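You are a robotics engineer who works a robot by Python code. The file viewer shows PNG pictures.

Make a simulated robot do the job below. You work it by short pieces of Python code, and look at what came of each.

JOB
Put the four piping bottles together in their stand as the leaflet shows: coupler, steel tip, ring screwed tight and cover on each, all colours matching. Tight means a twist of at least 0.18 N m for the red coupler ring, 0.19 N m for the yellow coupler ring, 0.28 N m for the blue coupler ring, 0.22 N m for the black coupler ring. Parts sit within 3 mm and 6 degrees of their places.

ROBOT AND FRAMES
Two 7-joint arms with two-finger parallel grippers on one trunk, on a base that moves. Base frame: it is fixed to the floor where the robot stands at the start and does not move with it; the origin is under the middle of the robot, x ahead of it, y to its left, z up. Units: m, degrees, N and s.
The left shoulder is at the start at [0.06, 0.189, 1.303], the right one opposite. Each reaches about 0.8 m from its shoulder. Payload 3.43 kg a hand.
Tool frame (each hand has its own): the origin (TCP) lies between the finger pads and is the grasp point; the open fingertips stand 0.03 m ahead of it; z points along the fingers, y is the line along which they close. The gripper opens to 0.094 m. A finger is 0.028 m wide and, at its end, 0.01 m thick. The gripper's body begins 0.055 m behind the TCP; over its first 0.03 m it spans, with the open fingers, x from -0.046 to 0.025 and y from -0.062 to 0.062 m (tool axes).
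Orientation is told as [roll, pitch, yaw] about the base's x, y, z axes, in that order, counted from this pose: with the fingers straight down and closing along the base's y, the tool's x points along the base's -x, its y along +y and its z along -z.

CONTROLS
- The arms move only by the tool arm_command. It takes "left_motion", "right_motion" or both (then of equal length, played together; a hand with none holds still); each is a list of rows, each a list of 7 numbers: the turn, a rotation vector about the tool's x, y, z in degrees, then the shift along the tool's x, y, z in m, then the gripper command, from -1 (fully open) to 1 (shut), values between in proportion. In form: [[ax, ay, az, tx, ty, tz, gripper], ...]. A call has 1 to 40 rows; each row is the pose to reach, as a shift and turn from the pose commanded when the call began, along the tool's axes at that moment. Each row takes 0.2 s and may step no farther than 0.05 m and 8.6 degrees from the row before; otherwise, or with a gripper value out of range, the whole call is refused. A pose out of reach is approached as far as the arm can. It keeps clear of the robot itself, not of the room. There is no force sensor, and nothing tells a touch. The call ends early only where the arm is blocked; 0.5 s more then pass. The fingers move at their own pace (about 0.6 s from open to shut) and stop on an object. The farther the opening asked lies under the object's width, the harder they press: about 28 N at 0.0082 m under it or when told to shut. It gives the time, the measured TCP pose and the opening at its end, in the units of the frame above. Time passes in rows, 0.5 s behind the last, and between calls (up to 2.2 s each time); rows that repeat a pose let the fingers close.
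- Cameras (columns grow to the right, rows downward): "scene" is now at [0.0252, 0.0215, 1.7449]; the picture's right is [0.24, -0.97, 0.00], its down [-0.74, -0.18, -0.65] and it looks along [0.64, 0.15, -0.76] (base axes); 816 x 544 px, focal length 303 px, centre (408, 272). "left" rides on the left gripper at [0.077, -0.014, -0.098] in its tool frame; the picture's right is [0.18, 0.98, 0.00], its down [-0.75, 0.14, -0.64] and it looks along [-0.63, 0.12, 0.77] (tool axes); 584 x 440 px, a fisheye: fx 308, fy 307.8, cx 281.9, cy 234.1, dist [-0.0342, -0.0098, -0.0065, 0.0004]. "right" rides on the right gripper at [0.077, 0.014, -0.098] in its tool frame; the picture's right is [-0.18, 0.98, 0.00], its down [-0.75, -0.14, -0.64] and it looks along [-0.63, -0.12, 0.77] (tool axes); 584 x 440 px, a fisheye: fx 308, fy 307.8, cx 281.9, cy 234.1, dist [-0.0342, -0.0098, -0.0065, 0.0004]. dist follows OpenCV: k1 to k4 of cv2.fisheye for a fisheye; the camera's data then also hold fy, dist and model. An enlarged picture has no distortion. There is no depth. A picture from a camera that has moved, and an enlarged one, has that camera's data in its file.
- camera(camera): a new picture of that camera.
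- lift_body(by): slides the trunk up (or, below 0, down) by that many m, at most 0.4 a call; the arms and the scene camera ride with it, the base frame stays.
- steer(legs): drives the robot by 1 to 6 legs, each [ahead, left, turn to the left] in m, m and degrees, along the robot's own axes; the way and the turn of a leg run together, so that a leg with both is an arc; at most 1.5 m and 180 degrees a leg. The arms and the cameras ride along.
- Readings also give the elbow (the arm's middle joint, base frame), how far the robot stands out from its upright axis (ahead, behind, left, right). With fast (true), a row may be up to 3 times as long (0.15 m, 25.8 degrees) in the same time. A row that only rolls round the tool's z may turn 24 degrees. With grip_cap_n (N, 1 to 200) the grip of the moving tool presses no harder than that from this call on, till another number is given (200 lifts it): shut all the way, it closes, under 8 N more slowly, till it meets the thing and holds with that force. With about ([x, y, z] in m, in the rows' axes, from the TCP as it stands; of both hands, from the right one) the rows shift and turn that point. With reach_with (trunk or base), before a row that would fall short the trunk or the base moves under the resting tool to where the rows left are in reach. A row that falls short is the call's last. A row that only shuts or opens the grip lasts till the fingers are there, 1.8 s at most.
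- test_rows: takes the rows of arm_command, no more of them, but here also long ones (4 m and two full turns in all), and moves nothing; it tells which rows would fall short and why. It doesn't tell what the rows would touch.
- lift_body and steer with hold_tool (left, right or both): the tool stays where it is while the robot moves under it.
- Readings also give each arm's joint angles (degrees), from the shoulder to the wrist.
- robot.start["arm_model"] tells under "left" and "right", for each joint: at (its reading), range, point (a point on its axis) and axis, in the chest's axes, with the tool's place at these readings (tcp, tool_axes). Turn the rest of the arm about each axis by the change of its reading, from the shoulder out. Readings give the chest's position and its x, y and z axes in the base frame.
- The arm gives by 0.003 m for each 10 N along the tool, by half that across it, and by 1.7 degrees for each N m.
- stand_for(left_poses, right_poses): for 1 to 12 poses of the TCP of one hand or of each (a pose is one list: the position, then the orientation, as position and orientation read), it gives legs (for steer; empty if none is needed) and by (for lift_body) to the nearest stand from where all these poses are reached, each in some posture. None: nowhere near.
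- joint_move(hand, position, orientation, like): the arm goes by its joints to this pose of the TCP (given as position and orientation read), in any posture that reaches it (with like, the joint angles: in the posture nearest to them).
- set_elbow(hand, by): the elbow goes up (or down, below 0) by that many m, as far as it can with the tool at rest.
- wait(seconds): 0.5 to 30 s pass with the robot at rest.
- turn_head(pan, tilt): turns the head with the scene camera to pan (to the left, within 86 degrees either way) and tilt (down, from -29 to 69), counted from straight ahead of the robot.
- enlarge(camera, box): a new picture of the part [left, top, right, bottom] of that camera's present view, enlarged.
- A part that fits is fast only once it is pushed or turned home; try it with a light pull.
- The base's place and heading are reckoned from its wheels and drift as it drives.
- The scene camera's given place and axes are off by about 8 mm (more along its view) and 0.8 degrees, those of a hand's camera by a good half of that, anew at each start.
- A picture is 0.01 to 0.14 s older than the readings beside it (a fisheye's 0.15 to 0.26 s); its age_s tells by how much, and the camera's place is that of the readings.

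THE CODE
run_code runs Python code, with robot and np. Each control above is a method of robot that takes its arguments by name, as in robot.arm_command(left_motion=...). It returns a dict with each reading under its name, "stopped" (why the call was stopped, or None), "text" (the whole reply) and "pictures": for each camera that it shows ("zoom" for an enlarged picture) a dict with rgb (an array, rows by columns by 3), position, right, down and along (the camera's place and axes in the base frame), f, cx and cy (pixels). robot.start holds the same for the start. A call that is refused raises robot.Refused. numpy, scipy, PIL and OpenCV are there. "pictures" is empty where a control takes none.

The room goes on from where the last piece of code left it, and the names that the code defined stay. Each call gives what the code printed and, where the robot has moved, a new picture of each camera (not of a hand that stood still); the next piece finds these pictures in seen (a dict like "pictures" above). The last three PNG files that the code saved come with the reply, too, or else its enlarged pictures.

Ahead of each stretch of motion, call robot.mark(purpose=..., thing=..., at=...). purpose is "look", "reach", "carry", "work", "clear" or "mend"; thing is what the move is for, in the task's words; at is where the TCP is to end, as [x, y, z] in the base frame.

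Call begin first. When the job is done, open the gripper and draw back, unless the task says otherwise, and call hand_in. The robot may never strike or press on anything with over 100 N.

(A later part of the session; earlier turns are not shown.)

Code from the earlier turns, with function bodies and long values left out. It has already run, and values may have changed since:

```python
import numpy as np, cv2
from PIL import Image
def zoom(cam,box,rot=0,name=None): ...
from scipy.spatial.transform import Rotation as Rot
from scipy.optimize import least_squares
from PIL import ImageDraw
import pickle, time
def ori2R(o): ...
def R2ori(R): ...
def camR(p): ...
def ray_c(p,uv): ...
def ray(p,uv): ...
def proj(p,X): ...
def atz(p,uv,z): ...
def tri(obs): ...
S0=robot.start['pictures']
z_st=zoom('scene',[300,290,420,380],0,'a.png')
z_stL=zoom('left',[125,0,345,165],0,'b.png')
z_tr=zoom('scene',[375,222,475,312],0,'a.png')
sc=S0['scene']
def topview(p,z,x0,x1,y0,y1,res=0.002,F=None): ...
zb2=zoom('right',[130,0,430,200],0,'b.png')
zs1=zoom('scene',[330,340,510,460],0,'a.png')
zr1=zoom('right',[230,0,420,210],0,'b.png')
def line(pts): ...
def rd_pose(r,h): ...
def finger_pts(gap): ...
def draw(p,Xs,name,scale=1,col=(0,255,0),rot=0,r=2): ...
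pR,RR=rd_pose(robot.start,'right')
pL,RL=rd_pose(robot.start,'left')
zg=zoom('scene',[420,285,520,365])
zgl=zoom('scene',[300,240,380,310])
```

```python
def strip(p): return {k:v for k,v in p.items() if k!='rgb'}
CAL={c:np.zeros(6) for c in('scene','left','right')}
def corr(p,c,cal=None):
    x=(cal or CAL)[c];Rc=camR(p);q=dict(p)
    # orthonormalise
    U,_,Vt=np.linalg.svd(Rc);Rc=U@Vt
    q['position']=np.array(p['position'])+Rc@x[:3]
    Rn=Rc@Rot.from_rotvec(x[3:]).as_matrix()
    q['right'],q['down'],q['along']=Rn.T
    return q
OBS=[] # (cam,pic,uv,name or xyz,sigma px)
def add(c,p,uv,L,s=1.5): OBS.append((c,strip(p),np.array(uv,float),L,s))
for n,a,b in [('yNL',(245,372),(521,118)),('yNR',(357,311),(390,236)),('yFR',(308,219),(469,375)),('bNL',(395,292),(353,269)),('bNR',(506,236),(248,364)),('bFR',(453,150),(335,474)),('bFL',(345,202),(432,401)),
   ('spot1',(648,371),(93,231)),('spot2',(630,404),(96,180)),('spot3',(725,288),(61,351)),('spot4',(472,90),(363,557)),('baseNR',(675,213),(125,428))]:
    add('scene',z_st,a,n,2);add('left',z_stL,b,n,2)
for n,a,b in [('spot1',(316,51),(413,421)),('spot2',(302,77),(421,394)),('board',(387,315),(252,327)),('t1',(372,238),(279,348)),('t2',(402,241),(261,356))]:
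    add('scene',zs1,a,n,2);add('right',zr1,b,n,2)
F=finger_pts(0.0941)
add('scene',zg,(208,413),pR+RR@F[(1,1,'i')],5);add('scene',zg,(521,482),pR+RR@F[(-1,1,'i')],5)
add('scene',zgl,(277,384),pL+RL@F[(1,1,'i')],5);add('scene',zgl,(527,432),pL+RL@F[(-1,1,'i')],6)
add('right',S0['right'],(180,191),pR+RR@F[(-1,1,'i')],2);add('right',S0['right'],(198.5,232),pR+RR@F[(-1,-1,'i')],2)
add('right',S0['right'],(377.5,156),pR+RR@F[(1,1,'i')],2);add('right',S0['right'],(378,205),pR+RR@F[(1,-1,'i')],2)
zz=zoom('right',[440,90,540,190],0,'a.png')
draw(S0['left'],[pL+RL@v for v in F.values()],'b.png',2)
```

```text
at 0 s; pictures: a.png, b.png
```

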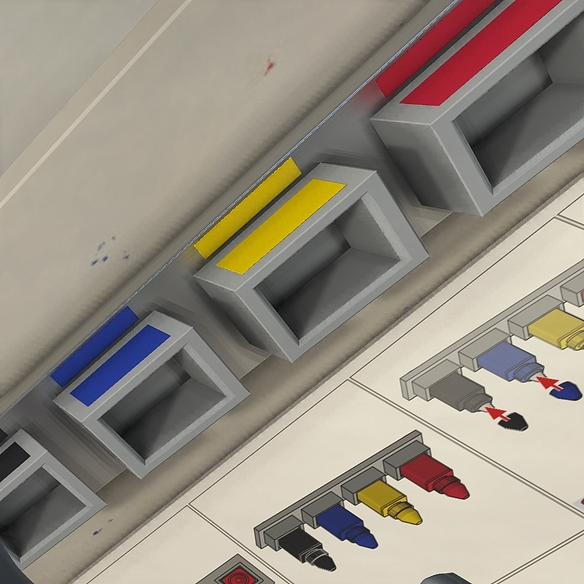

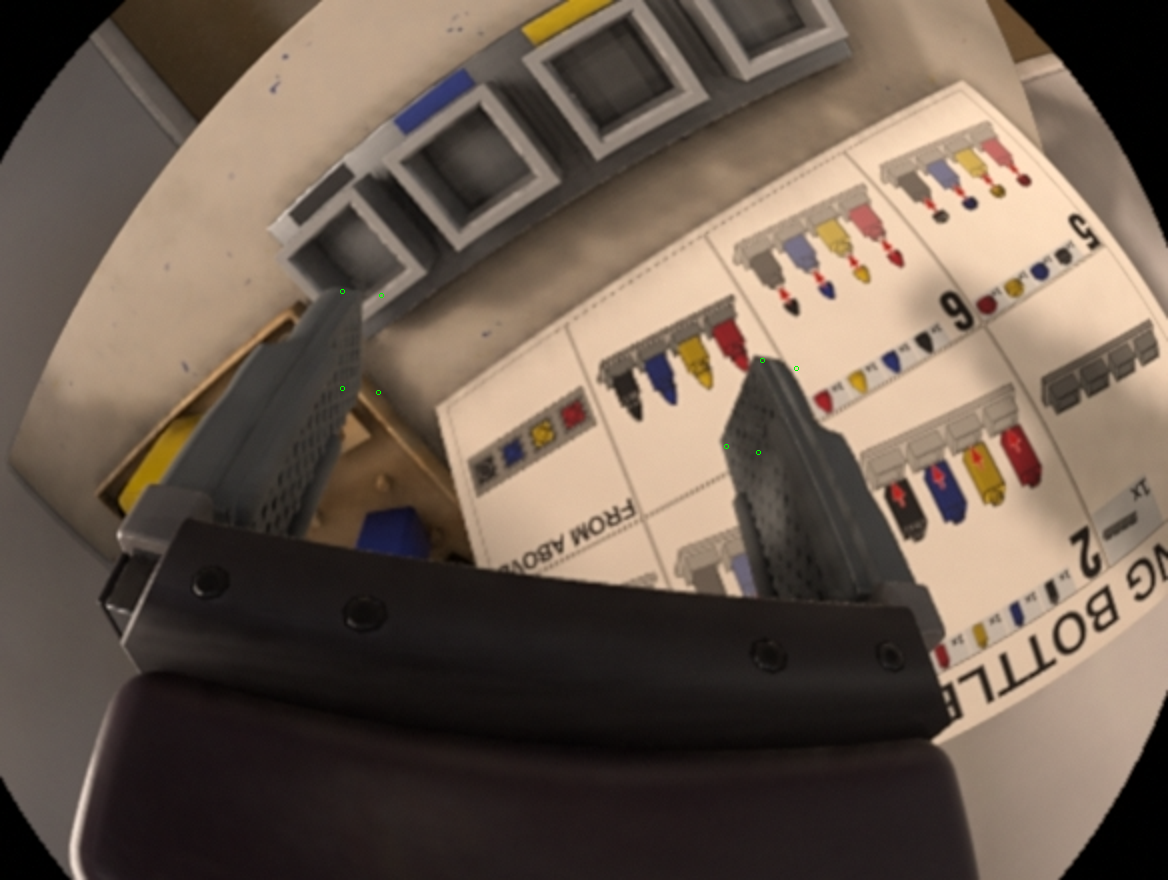

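```python
for n,b in [('yNL',(375,169)),('yNR',(235,293)),('yFR',(290,362)),('bNL',(192,328)),('bNR',(81,427)),('bFR',(139,479)),('bFL',(249,392)),('spot4',(96,533))]:
    add('right',zz,b,n,2)
add('left',S0['left'],(181,144),pL+RL@F[(-1,1,'i')],2);add('left',S0['left'],(180,192),pL+RL@F[(-1,-1,'i')],2)
add('left',S0['left'],(378,177.5),pL+RL@F[(1,1,'i')],2);add('left',S0['left'],(361,221),pL+RL@F[(1,-1,'i')],2)
PRI={'scene':np.r_[.006,.006,.010,[np.radians(.6)]*3],'left':np.r_[[.004]*3,[np.radians(.4)]*3],'right':np.r_[[.004]*3,[np.radians(.4)]*3]}
def BA(OBS,verbose=True):
    names=sorted({o[3] for o in OBS if isinstance(o[3],str)})
    X0=[]
    for n in names: X0.append(tri([(corr(o[1],o[0]),o[2]) for o in OBS if isinstance(o[3],str) and o[3]==n])[0])
    cams=list(CAL)
    def un(x): return {c:x[6*i:6*i+6] for i,c in enumerate(cams)},dict(zip(names,x[18:].reshape(-1,3)))
    def f(x):
        cal,L=un(x);r=[cal[c]/PRI[c] for c in cams]
        for c,p,uv,l,s in OBS:
            r.append((proj(corr(p,c,cal),L[l] if isinstance(l,str) else l)[0]-uv)/s)
        return np.concatenate(r)
    s=least_squares(f,np.r_[np.concatenate([CAL[c] for c in cams]),np.ravel(X0)],loss='soft_l1',f_scale=2,x_scale=0.003)
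    cal,L=un(s.x)
    if verbose:
        for c in cams: print(c,cal[c][:3]*1000,np.degrees(cal[c][3:]))
        r=s.fun[18:].reshape(-1,2);print('rms',np.sqrt((r**2).mean()))
        for o,e in zip(OBS,r):
            if np.hypot(*e)>2.2: print('  big',o[0],o[2],o[3],e)
    return cal,L
cal,L=BA(OBS);CAL.update(cal)
for k,v in L.items():print(k,v)
ang=np.radians(-45.2);U=np.array([np.cos(ang),np.sin(ang),0]);V=np.array([-np.sin(ang),np.cos(ang),0])
uvz=lambda X:np.array([X@U,X@V,X[2]])
zt=L['spot1'][2]
print('table top edge scene',line([atz(corr(zs1,'scene'),uv,zt) for uv in [(0,266),(470,2)]]))
print('table top edge right',line([atz(corr(zr1,'right'),uv,zt) for uv in [(583,195),(250,560)]]))
for z in (0.05,0.1,0.15):
  print(z,'low shelf scene',line([atz(corr(zs1,'scene'),uv,z) for uv in [(300,418),(678,170)]]),'right',line([atz(corr(zr1,'right'),uv,z) for uv in [(424,30),(124,475)]]))
print('wall foot scene',line([atz(corr(zs1,'scene'),uv,0) for uv in [(815,322),(698,175)]]),'right',line([atz(corr(zb2,'right'),uv,0) for uv in [(0,277),(258,436)]]))
for n,uv in dict(trayNL=(292,543),trayFL=(62,180),trayFR=(468,42),black=(178,228),blue=(243,293),red=(488,238),yellow=(487,415),
   ringR=(302,150),ringY=(352,238),ringB=(453,132),covY=(370,100),covR=(406,280),covB=(347,436),covK=(583,376),
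   cp1=(454,66),cp2=(391,142),cp3=(547,182),cp4=(605,240),tip1=(431,178),tip2=(337,343),tip3=(302,503)).items():
    print(n,uvz(atz(corr(z_tr,'scene'),uv,zt+0.008)))
for n in ['yNL','yNR','yFR','bFR']: print(n,uvz(L[n]))
```

```text
scene [ 0.7166  0.3977 -8.655 ] [0.9515 0.0035 0.1834]
left [2.7807 0.7097 5.2778] [-0.0207  0.0391 -0.0311]
right [ 0.1672 -4.7981  2.9272] [0.3285 0.0322 0.0326]
rms 0.41273102966202896
bFL [0.493  0.3307 0.9011]
bFR [0.5387 0.2848 0.9019]
bNL [0.4473 0.2858 0.9023]
bNR [0.493  0.2396 0.904 ]
baseNR [0.5464 0.1607 0.8711]
board [0.5411 0.1081 0.0616]
spot1 [0.4584 0.1535 0.8551]
spot2 [0.4385 0.1581 0.8536]
spot3 [0.5165 0.1249 0.8548]
spot4 [0.6117 0.3026 0.8537]
t1 [0.5107 0.1203 0.3766]
t2 [0.5175 0.0918 0.3701]
yFR [0.4784 0.3463 0.9009]
yNL [0.3873 0.3459 0.9013]
yNR [0.4325 0.3008 0.9031]
table top edge scene (np.float64(-45.34), array([0.4098, 0.4098]))
table top edge right (np.float64(-44.95), array([0.4085, 0.4085]))
0.05 low shelf scene (np.float64(-45.26), array([0.4195, 0.4195])) right (np.float64(-45.26), array([0.4197, 0.4197]))
0.1 low shelf scene (np.float64(-45.26), array([0.408, 0.408])) right (np.float64(-45.26), array([0.4104, 0.4104]))
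0.15 low shelf scene (np.float64(-45.26), array([0.3965, 0.3965])) right (np.float64(-45.26), array([0.4011, 0.4011]))
wall foot scene (np.float64(45.01), array([-0.7558, -0.7558])) right (np.float64(45.03), array([-0.7584, -0.7584]))
trayNL [0.3064 0.5492 0.8631]
trayFL [0.3257 0.8901 0.8631]
trayFR [0.6489 0.8645 0.8631]
black [0.372  0.8077 0.8631]
blue [0.38   0.7337 0.8631]
red [0.5452 0.6912 0.8631]
yellow [0.4578 0.5677 0.8631]
ringR [0.483  0.8293 0.8631]
ringY [0.4673 0.7387 0.8631]
ringB [0.584  0.7894 0.8631]
covY [0.5519 0.8484 0.8631]
covR [0.4772 0.6879 0.8631]
covB [0.3754 0.5988 0.8631]
covK [0.5271 0.5619 0.8631]
cp1 [0.6247 0.8476 0.8631]
cp2 [0.5408 0.8036 0.8631]
cp3 [0.6109 0.7139 0.8631]
cp4 [0.6111 0.6488 0.8631]
tip1 [0.5447 0.7588 0.8631]
tip2 [0.4097 0.6653 0.8631]
tip3 [0.3261 0.5704 0.8631]
yNL [0.0274 0.5185 0.9013]
yNR [0.0913 0.5188 0.9031]
yFR [0.0914 0.5835 0.9009]
bFR [0.1775 0.5829 0.9019]
at 0 s; pictures: none, as the robot has not moved
```

```python
def W(u,v,z=0): return u*U+v*V+np.array([0,0,z])
def twist(p0,p1):
    dth=np.radians(p1[2]-p0[2]);h=np.radians(p0[2]);d=np.array(p1[:2])-p0[:2]
    a=-h-dth/2;Rm=np.array([[np.cos(a),-np.sin(a)],[np.sin(a),np.cos(a)]])
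    s=1 if abs(dth)<1e-6 else (dth/2)/np.sin(dth/2)
    return [*(Rm@d*s),np.degrees(dth)]
def simleg(p0,l,n=30):
    out=[];p=np.array(p0,float)
    for i in range(n):
        h=np.radians(p[2]+l[2]/n/2)
        p=p+np.array([(l[0]*np.cos(h)-l[1]*np.sin(h))/n,(l[0]*np.sin(h)+l[1]*np.cos(h))/n,l[2]/n]);out.append(p.copy())
    return out
p0=np.array([-0.0021,-0.0023,0.2]);p1=np.r_[W(0.385,0.065)[:2],121];p2=np.r_[W(0.42,0.128)[:2],121]
l1=twist(p0,p1);l2=twist(p1,p2);print(l1,l2)
path=simleg(p0,l1)+simleg(p1,l2,5)
cor=np.array([[.245,.195],[.245,-.195],[-.254,-.195],[-.254,.195]])
zw=zoom('right',[0,0,584,300])
T=topview(corr(zw,'right'),0,-0.7,1.1,-1.0,0.8);T2=topview(corr(sc,'scene'),0,-0.7,1.1,-1.0,0.8)
ims=[]
for t in(T,T2):
    im=Image.fromarray(t);d=ImageDraw.Draw(im)
    for p in path[::3]+[path[-1]]:
        h=np.radians(p[2]);Rm=np.array([[np.cos(h),-np.sin(h)],[np.sin(h),np.cos(h)]]);c=cor@Rm.T+p[:2]
        d.polygon([((0.8-y)/.002,(1.1-x)/.002) for x,y in c],outline=(0,255,0))
    ims.append(im)
ims[0].save('a.png');ims[1].save('b.png')
for p in path[::3]+[path[-1]]:
    h=np.radians(p[2]);Rm=np.array([[np.cos(h),-np.sin(h)],[np.sin(h),np.cos(h)]]);c=cor@Rm.T+p[:2]
    lh=Rm@[.497,.33]+p[:2]
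    print(p[2].round(),(c@U[:2]).max().round(3),(c@V[:2]).max().round(3),'left hand',(lh@U[:2]).round(2),(lh@V[:2]).round(2))
zb3=zoom('right',[480,90,584,300])
Image.fromarray(topview(corr(zb3,'right'),0.2,-0.4,0.4,-0.4,0.4,0.001)).save('c.png')
```

```text
[np.float64(-0.047585676260191875), np.float64(-0.47144634723882733), np.float64(120.8)] [np.float64(-0.018962091969386655), np.float64(-0.06953013064955738), np.float64(0.0)]
4.0 0.318 0.298 left hand 0.08 0.58
16.0 0.335 0.263 left hand -0.01 0.55
28.0 0.345 0.222 left hand -0.09 0.5
40.0 0.347 0.178 left hand -0.16 0.44
53.0 0.409 0.185 left hand -0.21 0.36
65.0 0.497 0.219 left hand -0.25 0.28
77.0 0.572 0.25 left hand -0.27 0.19
89.0 0.629 0.275 left hand -0.27 0.09
101.0 0.666 0.295 left hand -0.25 0.0
113.0 0.681 0.308 left hand -0.21 -0.09
121.0 0.685 0.325 left hand -0.17 -0.12
121.0 0.706 0.363 left hand -0.15 -0.09
121.0 0.713 0.376 left hand -0.14 -0.07
at 0 s; pictures: a.png, b.png, c.png
```

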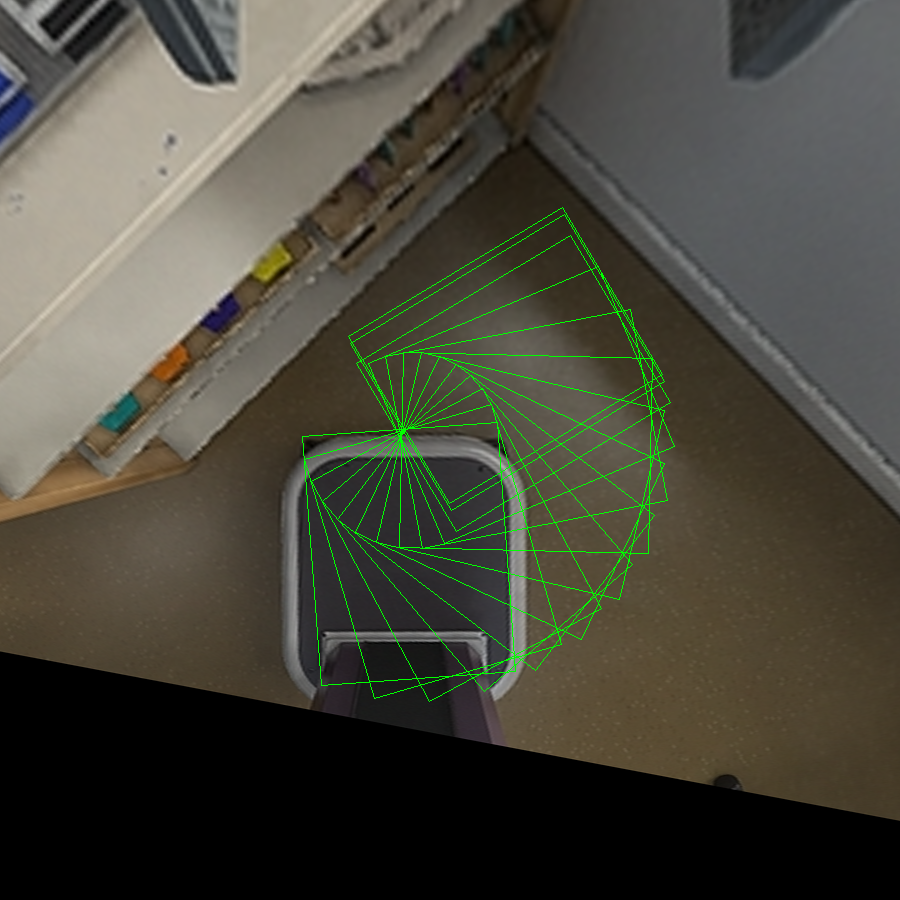

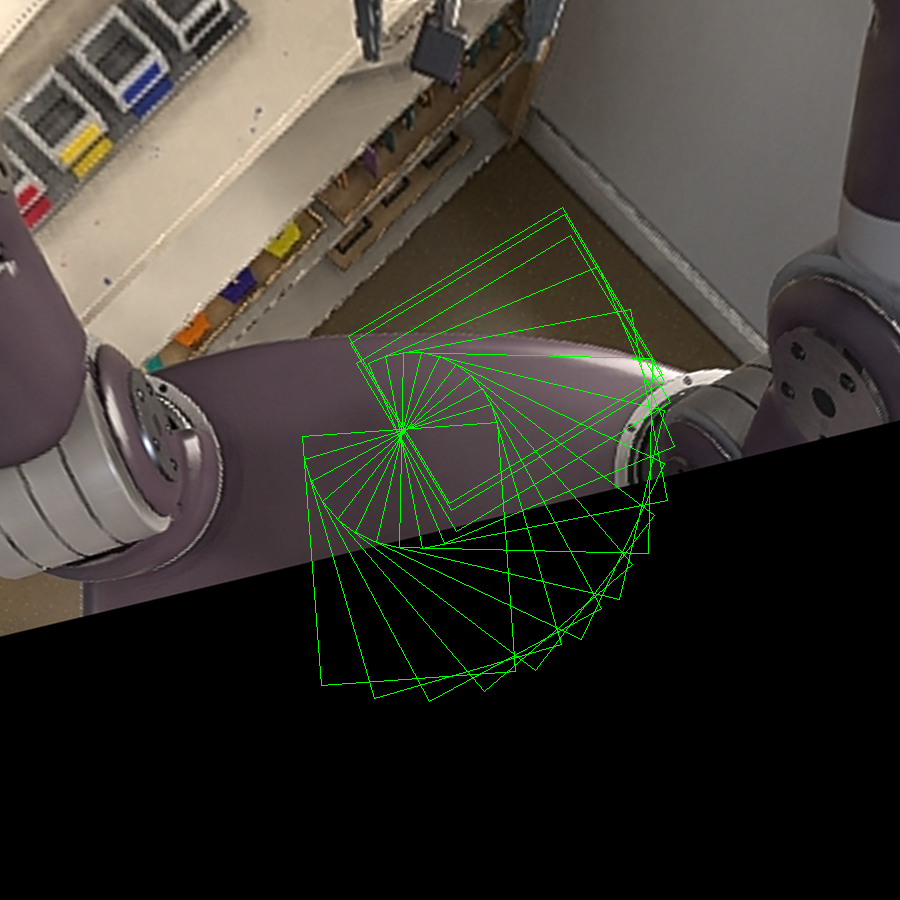

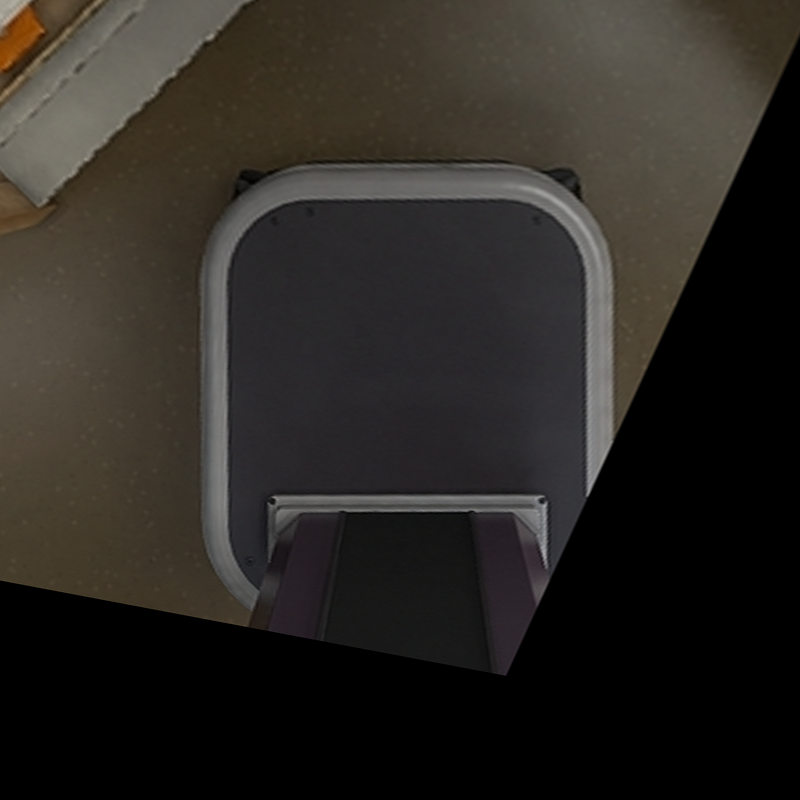

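```python
robot.mark(purpose='reach',thing='piping bottles in the tray (drive alongside the table)',at=[0.22,0.09,1.2])
r=robot.steer(legs=[[float(x) for x in l1]]);print(r['text'])
r=robot.turn_head(pan=-67,tilt=58);print(r['text'])
print(p1)
```

```text
clock: 5.4
left_position: [-0.1993, 0.0697, 1.1107]
left_orientation: [-0.1, 0.2, 117.1]
left_finger_gap: 0.0941
left_joint angles: [17.8, 42.9, 6.9, 88.6, 0.1, 41.7, -17.9]
left_elbow: [-0.0543, -0.0772, 1.496]
right_position: [0.1823, 0.0986, 1.2012]
right_orientation: [-0.1, 0.1, 117.1]
right_finger_gap: 0.0941
right_joint angles: [-29.8, 12.0, 11.8, 115.4, -0.1, 40.8, 29.8]
right_elbow: [0.3529, -0.0114, 1.5875]
trunk travel left (down, up): [-0.875, 0.115]
robot x, y, heading: [0.3144, -0.2227, 117.4]
stands out: [0.549, 0.259, 0.391, 0.278]
chest position: [0.3189, -0.2218, 1.3017]
chest axes: [[-0.4559, 0.89, -0.0018], [-0.89, -0.4559, -0.0003], [-0.0011, 0.0015, 1.0]]
head pan, tilt: [13.7, 49.1]
cut short: leg 1
clock: 7.3
left_position: [-0.1997, 0.0694, 1.1107]
left_orientation: [-0.1, 0.2, 117.1]
left_finger_gap: 0.0941
left_joint angles: [17.8, 42.9, 6.9, 88.6, 0.1, 41.7, -17.9]
left_elbow: [-0.0543, -0.0772, 1.496]
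right_position: [0.1819, 0.0981, 1.2013]
right_orientation: [-0.1, 0.1, 117.1]
right_finger_gap: 0.0941
right_joint angles: [-29.8, 12.0, 11.8, 115.4, -0.1, 40.8, 29.9]
right_elbow: [0.3539, -0.0129, 1.5901]
trunk travel left (down, up): [-0.875, 0.115]
robot x, y, heading: [0.3143, -0.2228, 117.4]
stands out: [0.548, 0.259, 0.392, 0.277]
chest position: [0.3179, -0.222, 1.302]
chest axes: [[-0.4554, 0.8903, -0.0016], [-0.8903, -0.4554, -0.0008], [-0.0015, 0.0011, 1.0]]
head pan, tilt: [-66.9, 58.0]
[  0.3174  -0.2274 121.    ]
at 7 s; pictures: scene, right, left
```

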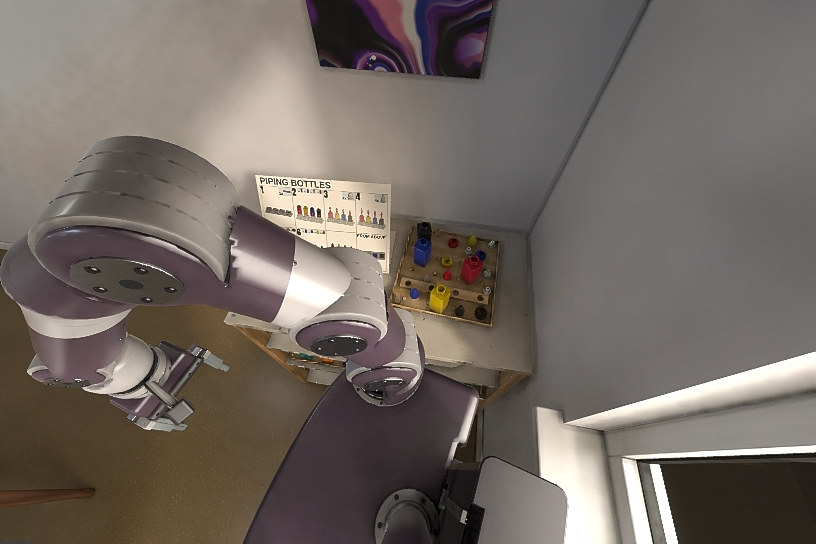

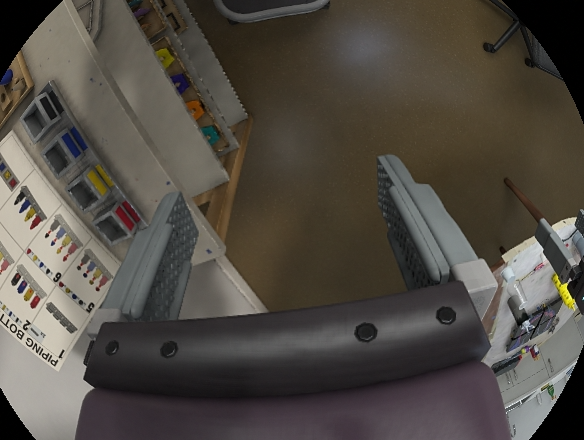

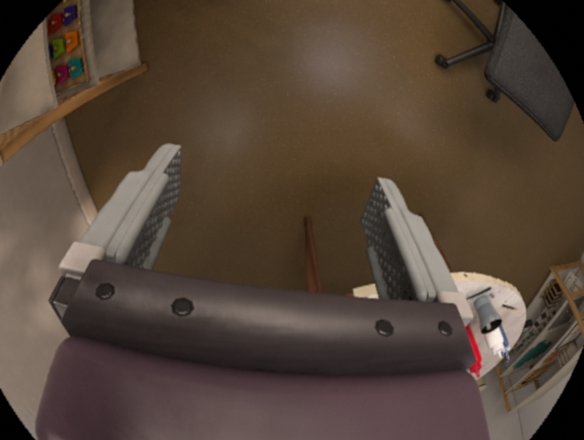

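```python
print(r['stopped'], r.keys())
S1=seen
s1=corr(S1['scene'],'scene');s0=corr(S0['scene'],'scene')
print(uvz(s1['position']))
a=zoom('scene',[430,330,680,544],0,'a.png')
for z in (0.8,0.9,1.0,1.1):
    print(z,'sill front now',[uvz(atz(s1,uv,z))[:2] for uv in [(535,408),(540,470)]],'sill back',uvz(atz(s1,(562,412),z))[:2],'start pic',[uvz(atz(s0,uv,z))[:2] for uv in [(752,425),(815,485)]])
print('table',[uvz(atz(s1,uv,0.854))[:2] for uv in [(528,236),(533,372),(226,319),(492,326),(391,305),(502,239)]])
b=zoom('scene',[385,215,515,335],0,'b.png')
c=zoom('scene',[250,170,400,280],0,'c.png')
```

```text
None dict_keys(['stopped', 'text', 'clock', 'left_position', 'left_orientation', 'left_finger_gap', 'left_joint angles', 'left_elbow', 'right_position', 'right_orientation', 'right_finger_gap', 'right_joint angles', 'right_elbow', 'trunk travel left (down, up)', 'robot x, y, heading', 'stands out', 'chest position', 'chest axes', 'head pan, tilt', 'pictures'])
[0.4321 0.1199 1.7397]
0.8 sill front now [array([0.7814, 0.2969]), array([0.7741, 0.147 ])] sill back [0.8565 0.2932] start pic [array([ 0.982 , -0.2726]), array([ 0.9541, -0.4231])]
0.9 sill front now [array([0.7443, 0.2781]), array([0.7377, 0.1441])] sill back [0.8114 0.2748] start pic [array([ 0.8788, -0.2411]), array([ 0.8538, -0.3758])]
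1.0 sill front now [array([0.7071, 0.2592]), array([0.7013, 0.1412])] sill back [0.7662 0.2563] start pic [array([ 0.7756, -0.2095]), array([ 0.7535, -0.3284])]
1.1 sill front now [array([0.6699, 0.2404]), array([0.6649, 0.1383])] sill back [0.721  0.2379] start pic [array([ 0.6723, -0.1779]), array([ 0.6532, -0.281 ])]
table [array([0.8168, 0.8937]), array([0.7687, 0.3832]), array([-0.1776,  0.4623]), array([0.6598, 0.5149]), array([0.3367, 0.5588]), array([0.7179, 0.8701])]
at 7 s; pictures: a.png, b.png, c.png
```

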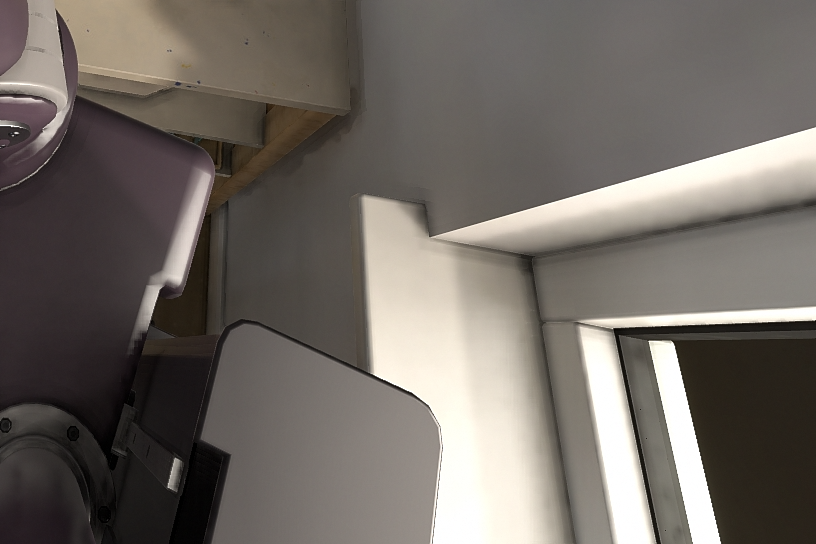

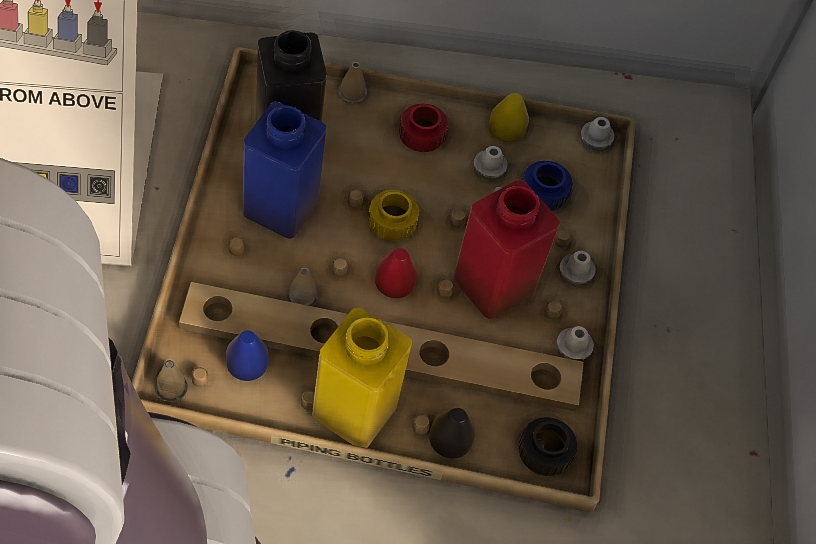

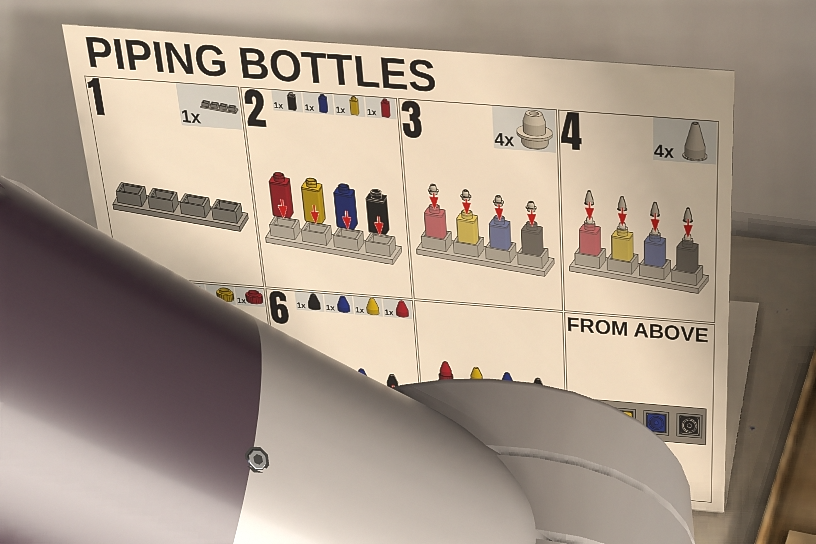

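```python
old=dict(ringR=(302,150),ringY=(352,238),covY=(370,100),covR=(406,280),covB=(347,436),covK=(583,376),cp1=(454,66),cp2=(391,142),cp3=(547,182),cp4=(605,240),tip3=(302,503))
new=dict(cp1=(597,138),cp2=(490,168),cp3=(578,272),cp4=(575,348),covY=(509,125),ringR=(424,135),ringY=(394,222),covR=(396,280),covB=(247,362),covK=(452,440),tip3=(171,388))
z_tr1=b
A_=np.array([uvz(atz(corr(z_tr,'scene'),old[k],0.863))[:2] for k in old]);B_=np.array([atz(corr(z_tr1,'scene'),new[k],0.863)[:2] for k in old])
def rigid2(B,A):
    b=B-B.mean(0);a=A-A.mean(0);th=np.arctan2((b[:,0]*a[:,1]-b[:,1]*a[:,0]).sum(),(b*a).sum())
    Rm=np.array([[np.cos(th),-np.sin(th)],[np.sin(th),np.cos(th)]]);t=A.mean(0)-Rm@B.mean(0)
    return th,Rm,t,(B@Rm.T+t-A)
th,Rm,t,e=rigid2(B_,A_);print(np.degrees(th),e*1000)
o2t=lambda X:np.r_[Rm@np.array(X)[:2]+t,X[2] if len(X)>2 else 0]
print('centre',o2t([0.3143,-0.2228]),'heading from u',117.4+np.degrees(th))
for z in (0.9,0.95,1.0,1.05):
    print(z,'sill front now',[o2t(atz(s1,uv,z))[:2] for uv in [(535,408),(540,470)]],'sill back',o2t(atz(s1,(562,412),z))[:2],'start pic',[uvz(atz(s0,uv,z))[:2] for uv in [(752,425),(815,485)]])
print('table',[o2t(atz(s1,uv,0.854))[:2] for uv in [(528,236),(533,372),(226,319)]])
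for z in (1.3,1.4,1.5): print(z,[ (np.array(r['chest axes'])@(atz(corr(a,'scene'),uv,z)-np.array([0.3143,-0.2228,0])))[:2] for uv in [(228,323),(430,405),(441,460)]])
```

```text
49.284493358396006 [[ 2.5111 -1.1423]
 [ 2.1535  0.5221]
 [ 0.8417  1.1656]
 [-1.3725 -1.3025]
 [ 0.2093  0.2786]
 [-0.3907 -0.9589]
 [-1.199   0.0808]
 [-0.8736 -0.1442]
 [ 0.1264  2.1064]
 [-0.9603  0.4437]
 [-1.046  -1.0492]]
centre [0.3831 0.0662 0.    ] heading from u 166.68449335839603
0.9 sill front now [array([0.7318, 0.3037]), array([0.7348, 0.1696])] sill back [0.799  0.3051] start pic [array([ 0.8788, -0.2411]), array([ 0.8538, -0.3758])]
0.95 sill front now [array([0.7139, 0.2929]), array([0.7168, 0.1668])] sill back [0.7771 0.2943] start pic [array([ 0.8272, -0.2253]), array([ 0.8037, -0.3521])]
1.0 sill front now [array([0.6961, 0.2822]), array([0.6987, 0.1641])] sill back [0.7552 0.2835] start pic [array([ 0.7756, -0.2095]), array([ 0.7535, -0.3284])]
1.05 sill front now [array([0.6782, 0.2715]), array([0.6807, 0.1614])] sill back [0.7334 0.2727] start pic [array([ 0.7239, -0.1937]), array([ 0.7034, -0.3047])]
table [array([0.7603, 0.9229]), array([0.7486, 0.4102]), array([-0.2009,  0.4218])]
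1.3 [array([-0.1183, -0.1158]), array([-0.2134, -0.1207]), array([-0.2206, -0.1018])]
1.4 [array([-0.0997, -0.1051]), array([-0.1731, -0.1089]), array([-0.1787, -0.0943])]
1.5 [array([-0.0811, -0.0944]), array([-0.1329, -0.097 ]), array([-0.1368, -0.0868])]
at 7 s; pictures: none, as the robot has not moved
```

```python
robot.mark(purpose='reach',thing='piping bottles in the tray (sidestep to the table)',at=[0.24,0.12,1.2])
r=robot.steer(legs=[[-0.008,-0.065,0]]);print(r['text'],r['stopped'])
```

```text
clock: 9.0
left_position: [-0.1389, 0.0924, 1.1095]
left_orientation: [0.0, 0.2, 117.1]
left_finger_gap: 0.0941
left_joint angles: [17.8, 42.9, 6.9, 88.6, 0.0, 41.7, -17.8]
left_elbow: [0.0075, -0.055, 1.4959]
right_position: [0.2436, 0.1202, 1.2017]
right_orientation: [0.0, 0.1, 117.1]
right_finger_gap: 0.0941
right_joint angles: [-29.8, 12.0, 11.8, 115.4, 0.0, 40.8, 29.8]
right_elbow: [0.4151, 0.0088, 1.5885]
trunk travel left (down, up): [-0.875, 0.115]
robot x, y, heading: [0.38, -0.2016, 117.0]
stands out: [0.548, 0.256, 0.391, 0.278]
chest position: [0.3798, -0.2002, 1.3038]
chest axes: [[-0.4557, 0.8902, -0.0013], [-0.8902, -0.4557, 0.0], [-0.0006, 0.0012, 1.0]]
head pan, tilt: [-66.9, 58.0] None
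at 9 s; pictures: scene, right, left
```

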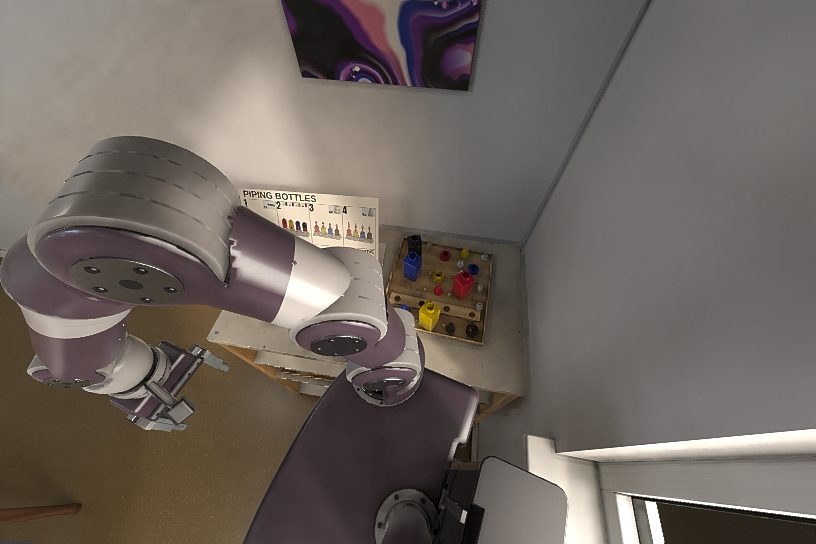

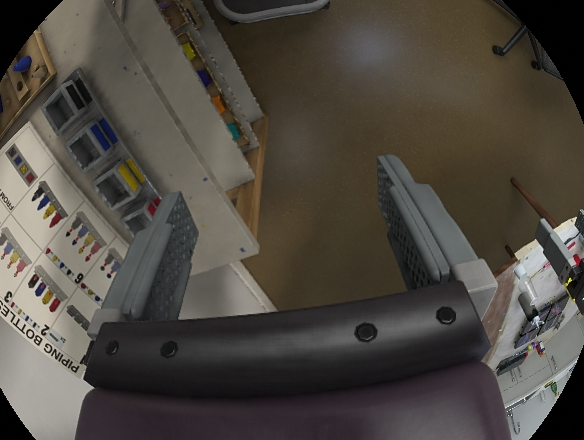

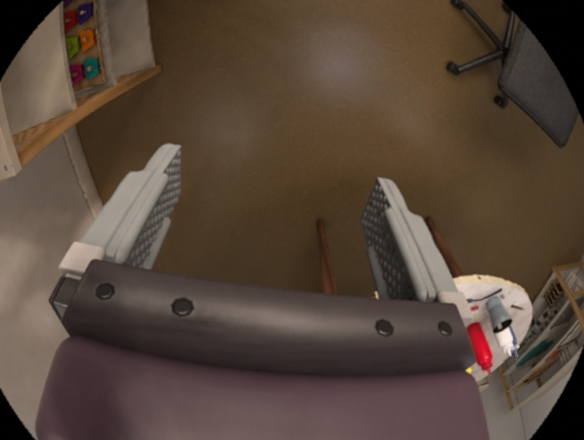

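```python
S2=seen;r2=r
z2a=zoom('scene',[395,232,500,302],0,'a.png')
z2b=zoom('scene',[385,280,495,350],0,'b.png')
z2r=zoom('right',[40,70,160,220],0,'c.png')
print(z2a['f'],z2b['f'])
```

```text
2353.4 2246.4
at 9 s; pictures: a.png, b.png, c.png
```

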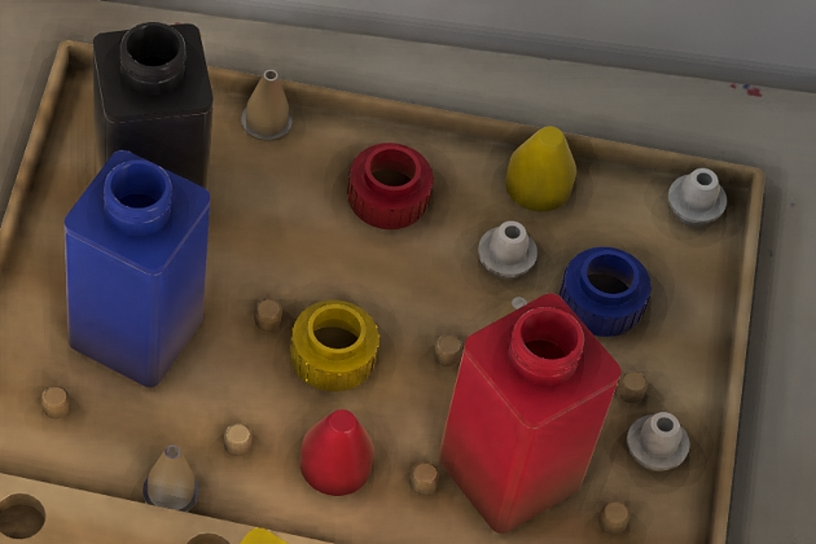

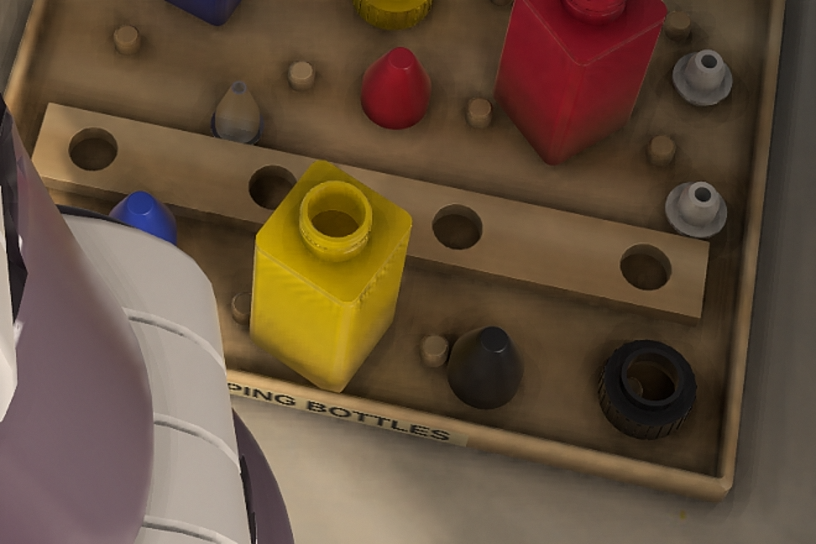

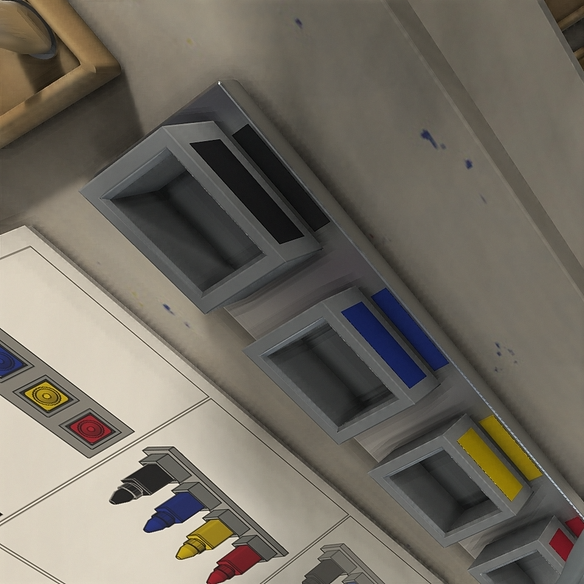

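```python
for o in OBS: o[1]['st']=0
def addm(c,p,st,d,s=1.5):
    for n,uv in d.items():
        q=strip(p);q['st']=st;OBS.append((c,q,np.array(uv,float),n,s))
addm('scene',z_tr,0,dict(botK=(172,100),botB=(236,165),botR=(501,111),botY=(494,290),ringR=(302,124),ringY=(352,211),covY=(370,59),covR=(406,241),covB=(347,395),covK=(588,333),cp1=(455,44),cp2=(392,118),cp3=(548,156),cp4=(607,215),tip1=(433,142),tip2=(339,310),tip3=(300,467)))
addm('scene',z_tr1,1,dict(botK=(292,43),botB=(286,120),botR=(519,200),botY=(368,335),ringR=(424,116),ringY=(395,203),ringB=(548,174),ringK=(551,434),covY=(515,96),covR=(400,252),covB=(248,335),covK=(458,413),cp1=(602,122),cp2=(493,151),cp3=(582,256),cp4=(580,334),tip4=(356,64),tip2=(305,270),tip3=(170,364)))
addm('scene',z2a,2,dict(botK=(153,44),botB=(138,185),botR=(548,333),ringR=(393,165),ringY=(337,324),ringB=(611,271),covY=(551,133),covR=(342,418),cp1=(705,179),cp2=(512,231),cp3=(664,423),tip4=(270,75),tip2=(172,452),tip1=(519,303)))
addm('scene',z2b,2,dict(botY=(336,209),ringK=(653,376),covK=(493,338),covB=(139,202),cp4=(702,194),cp3=(709,60),covR=(401,54),tip2=(238,88)))
addm('right',z2r,2,dict(bNR=(323,303),bFR=(243,349),bFL=(339,444),bNL=(412,403),yNR=(440,434),yFR=(369,472),yNL=(512,513),baseNR=(220,82),spot1=(428,137),spot2=(469,165),spot3=(299,22),spot4=(167,308)),2)
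addm('scene',z_tr,0,dict(spot5=(476,497)),2);addm('scene',z_tr1,1,dict(spot5=(290,471)),2)
ST={0:np.array([0.,0,np.radians(-4.4)]),1:np.zeros(3),2:np.zeros(3)}
def stT(s): 
    return Rot.from_rotvec([0,0,s[2]]).as_matrix(),np.array([s[0],s[1],0])
def corr2(p,c,cal=None,st=None):
    q=corr(p,c,cal);k=p.get('st',2)
    if k!=2:
        Rs,ts=stT((st or ST)[k]);q['position']=Rs@q['position']+ts
        for a in('right','down','along'): q[a]=Rs@q[a]
    return q
LM={}
def BA2(OBS,verbose=True,extra=None):
    cnt={}
    for o in OBS:
        if isinstance(o[3],str): cnt[o[3]]=cnt.get(o[3],0)+1
    OB=[o for o in OBS if not isinstance(o[3],str) or cnt[o[3]]>1]
    names=sorted(n for n in cnt if cnt[n]>1)
    X0=[LM[n] if n in LM else tri([(corr2(o[1],o[0]),o[2]) for o in OB if isinstance(o[3],str) and o[3]==n])[0] for n in names]
    cams=list(CAL)
    groups={}
    for i,o in enumerate(OB): groups.setdefault((o[0],tuple(o[1]['position']),o[1]['f'],o[1]['cx'],o[1]['cy']),[]).append(i)
    UV=np.array([o[2] for o in OB]);SG=np.array([o[4] for o in OB])[:,None]
    def un(x): return {c:x[6*i:6*i+6] for i,c in enumerate(cams)},{0:x[18:21],1:x[21:24],2:np.zeros(3)},dict(zip(names,x[24:].reshape(-1,3)))
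    def f(x):
        cal,st,L=un(x);P=np.zeros((len(OB),2))
        for g in groups.values():
            c,p=OB[g[0]][:2];Rs,ts=stT(st[p.get('st',2)])
            P[g]=proj(corr2(p,c,cal,st),np.array([L[OB[i][3]] if isinstance(OB[i][3],str) else Rs@OB[i][3]+ts for i in g]))
        return np.concatenate([cal[c]/PRI[c] for c in cams]+[((P-UV)/SG).ravel()]+([extra(L)] if extra else []))
    s=least_squares(f,np.r_[np.concatenate([CAL[c] for c in cams]),ST[0],ST[1],np.ravel(X0)],loss='soft_l1',f_scale=2,x_scale=0.003,max_nfev=40)
    cal,st,L=un(s.x)
    if verbose:
        for c in cams: print(c,cal[c][:3]*1000,np.degrees(cal[c][3:]))
        r=s.fun[18:18+2*len(OB)].reshape(-1,2);print('rms',np.sqrt((r**2).mean()),st)
        for o,e in zip(OB,r):
            if np.hypot(*e)>2.2: print('  big',o[0],o[2],o[3],e)
    return cal,st,L
# initial stand-0 transform
Rs=Rot.from_euler('z',-4.4,degrees=True).as_matrix();ST[0][:2]=(np.array([0.3143,-0.2228,0])-Rs@W(0.3831,0.0662))[:2]
def level(L):
    g=[['bFL','bFR','bNL','bNR','yFR','yNL','yNR'],['spot1','spot2','spot3','spot4','spot5'],['botK','botB','botR','botY'],['cp1','cp2','cp3','cp4'],['covY','covR','covB','covK'],['ringR','ringY','ringB','ringK'],['tip1','tip2','tip3','tip4']]
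    out=[]
    for k in g:
        z=np.array([L[n][2] for n in k if n in L]);out.append((z-z.mean())/0.001)
    return np.concatenate(out)
t0=time.time();cal,st,L=BA2(OBS,extra=level);CAL.update(cal);ST.update(st);LM.update(L);print(time.time()-t0)
ang=np.radians(-45.2)+ST[0][2];U=np.array([np.cos(ang),np.sin(ang),0]);V=np.array([-np.sin(ang),np.cos(ang),0])
for k,v in L.items():print(k,v,uvz(v))
print('shoulder',uvz(np.array(r2['chest position'])+np.array(r2['chest axes']).T@[0.058,-0.19,0]))
```

```text
scene [ 2.7802  0.3962 -6.7078] [ 0.9564 -0.1155  0.4627]
left [3.0664 0.9011 5.0231] [ 0.0479 -0.0759 -0.0239]
right [-0.2842 -4.4086  3.247 ] [0.5302 0.2087 0.3784]
rms 0.44482906780370407 {0: array([ 0.0114,  0.0263, -0.0748]), 1: array([-0.0013,  0.0015, -0.0019]), 2: array([0., 0., 0.])}
6.174445867538452
bFL [0.5264 0.3186 0.9059] [0.0998 0.6072 0.9059]
bFR [0.568  0.27   0.9058] [0.1638 0.6072 0.9058]
bNL [0.4784 0.2778 0.9061] [0.0996 0.5441 0.9061]
bNR [0.5197 0.2292 0.9063] [0.1634 0.5439 0.9063]
baseNR [0.5671 0.1462 0.8735] [0.2573 0.5261 0.8735]
board [0.5516 0.098  0.0862] [0.2839 0.483  0.0862]
botB [0.8205 0.216  0.974 ] [0.3688 0.7641 0.974 ]
botK [0.8724 0.2669 0.974 ] [0.3638 0.8366 0.974 ]
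botR [0.8947 0.061  0.9737] [0.5349 0.7198 0.9737]
botY [0.7437 0.0516 0.9735] [0.4439 0.5989 0.9735]
covB [0.7113 0.1307 0.9021] [0.3628 0.6257 0.9021]
covK [ 0.7803 -0.0073  0.9026] [0.5125 0.5885 0.9026]
covR [0.842  0.1117 0.9022] [0.4621 0.7127 0.9022]
covY [1.0132 0.1581 0.9023] [0.538  0.873  0.9023]
cp1 [1.056  0.1018 0.8883] [0.6087 0.869  0.8883]
cp2 [0.9702 0.1373 0.8885] [0.5259 0.8267 0.8885]
cp3 [0.9488 0.0278 0.8885] [0.5952 0.7394 0.8885]
cp4 [ 0.8983 -0.0148  0.8884] [0.5948 0.6732 0.8884]
ringB [0.9885 0.0954 0.8868] [0.5697 0.8135 0.8868]
ringK [ 0.8238 -0.0566  0.8869] [0.5782 0.5895 0.8869]
ringR [0.9562 0.1979 0.8869] [0.4708 0.8555 0.8869]
ringY [0.879  0.1522 0.8868] [0.4553 0.7671 0.8868]
spot1 [0.4793 0.1457 0.8575] [0.2006 0.4591 0.8575]
spot2 [0.4596 0.1523 0.8572] [0.1828 0.4484 0.8572]
spot3 [0.5346 0.113  0.8574] [0.2615 0.4798 0.8574]
spot4 [0.642  0.2824 0.8576] [0.2024 0.6716 0.8576]
spot5 [0.6809 0.0487 0.8575] [0.4053 0.5493 0.8575]
t1 [0.5241 0.1109 0.393 ] [0.2561 0.4705 0.393 ]
t2 [0.5283 0.0823 0.3873] [0.2806 0.4551 0.3873]
tip1 [0.9395 0.1053 0.8988] [0.5303 0.7827 0.8988]
tip2 [0.7793 0.1459 0.899 ] [0.3954 0.6873 0.899 ]
tip3 [0.6571 0.1504 0.8987] [0.3126 0.5973 0.8987]
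tip4 [0.9424 0.2649 0.8989] [0.4108 0.8886 0.8989]
yFR [0.513  0.3351 0.9058] [0.0785 0.6077 0.9058]
yNL [0.4235 0.3418 0.9061] [0.0153 0.544  0.9061]
yNR [0.4648 0.294  0.9064] [0.0784 0.5444 0.9064]
shoulder [0.3866 0.357  1.3037]
at 9 s; pictures: none, as the robot has not moved
```

```python
def C(p,c='scene'): return corr2(p,c)
def fitsq(p,uvs,ctr):
    def f(x):
        z,w,a=x;cs=[ctr[:2]+w/np.sqrt(2)*np.array([np.cos(a+np.pi/4-k*np.pi/2),np.sin(a+np.pi/4-k*np.pi/2)]) for k in range(4)]
        return (proj(p,np.c_[cs,[z]*4])-uvs).ravel()
    best=min((least_squares(f,[0.955,0.045,a0]) for a0 in np.arange(4)*np.pi/2),key=lambda s:s.cost)
    return best.x[0],best.x[1],np.degrees(best.x[2])%90,np.abs(best.fun).max()
BY={}
for n,p,uvs in [('botB',z2a,[(119,149),(212,195),(155,277),(63,221)]),('botK',z2a,[(92,28),(199,22),(215,108),(101,123)]),('botR',z2a,[(553,290),(626,371),(533,428),(465,336)]),('botY',z2b,[(321,157),(415,215),(348,305),(255,238)])]:
    o=fitsq(C(p),np.array(uvs),LM[n]);BY[n]=o[2];print(n,o)
def wid(p,a,b,z): return np.linalg.norm(atz(C(p),a,z)-atz(C(p),b,z))*1000
print('neck outer',wid(z2b,(301,207),(371,210),0.974),'inner',wid(z2b,(308,207),(364,210),0.974))
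print('ring',wid(z2a,(291,345),(380,347),0.875),'collar',wid(z2a,(307,323),(366,325),0.887),'hole',wid(z2a,(314,323),(360,325),0.887))
print('cover',wid(z2a,(301,457),(374,458),0.866),'top',wid(z2a,(330,418),(354,418),0.902))
print('coupler flange',wid(z2a,(627,440),(690,442),0.873),'top',wid(z2a,(649,423),(680,424),0.888))
print('tip flange',wid(z2a,(242,117),(293,119),0.864),'top',wid(z2a,(263,75),(277,75),0.899))
print('bottle bottom corner', tri([(C(z2a),(503,533)),(corr2(dict(strip(z_tr1),st=1),'scene'),(489,317))]))
print('U',np.degrees(ang))
a=zoom('scene',[335,195,385,225],0,'a.png')
b=zoom('scene',[435,245,490,285],0,'b.png')
```

```text
botB (np.float64(0.9567817284990389), np.float64(0.044844968642261736), np.float64(17.168575951890148), np.float64(3.7853030750146672))
botK (np.float64(0.957183014522682), np.float64(0.04786779112333311), np.float64(55.87486458267946), np.float64(3.672184029005166))
botR (np.float64(0.9579722642013003), np.float64(0.045175617286568846), np.float64(81.30332815419808), np.float64(4.645017477497333))
botY (np.float64(0.9579505302645386), np.float64(0.044304096657720775), np.float64(12.771569348656328), np.float64(2.4870768227276017))
neck outer 26.37298317215192 inner 21.102406224226904
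ring 38.41698872306317 collar 25.258058741861458 hole 19.69139551551914
cover 30.911511115060954 top 9.852361639746956
coupler flange 26.45255233718428 top 12.848259798929885
tip flange 23.78906970927597 top 6.351034206255176
bottle bottom corner (array([0.8701, 0.0414, 0.8684]), [0.7, 0.7])
U -49.48470155056515
at 9 s; pictures: a.png, b.png
```

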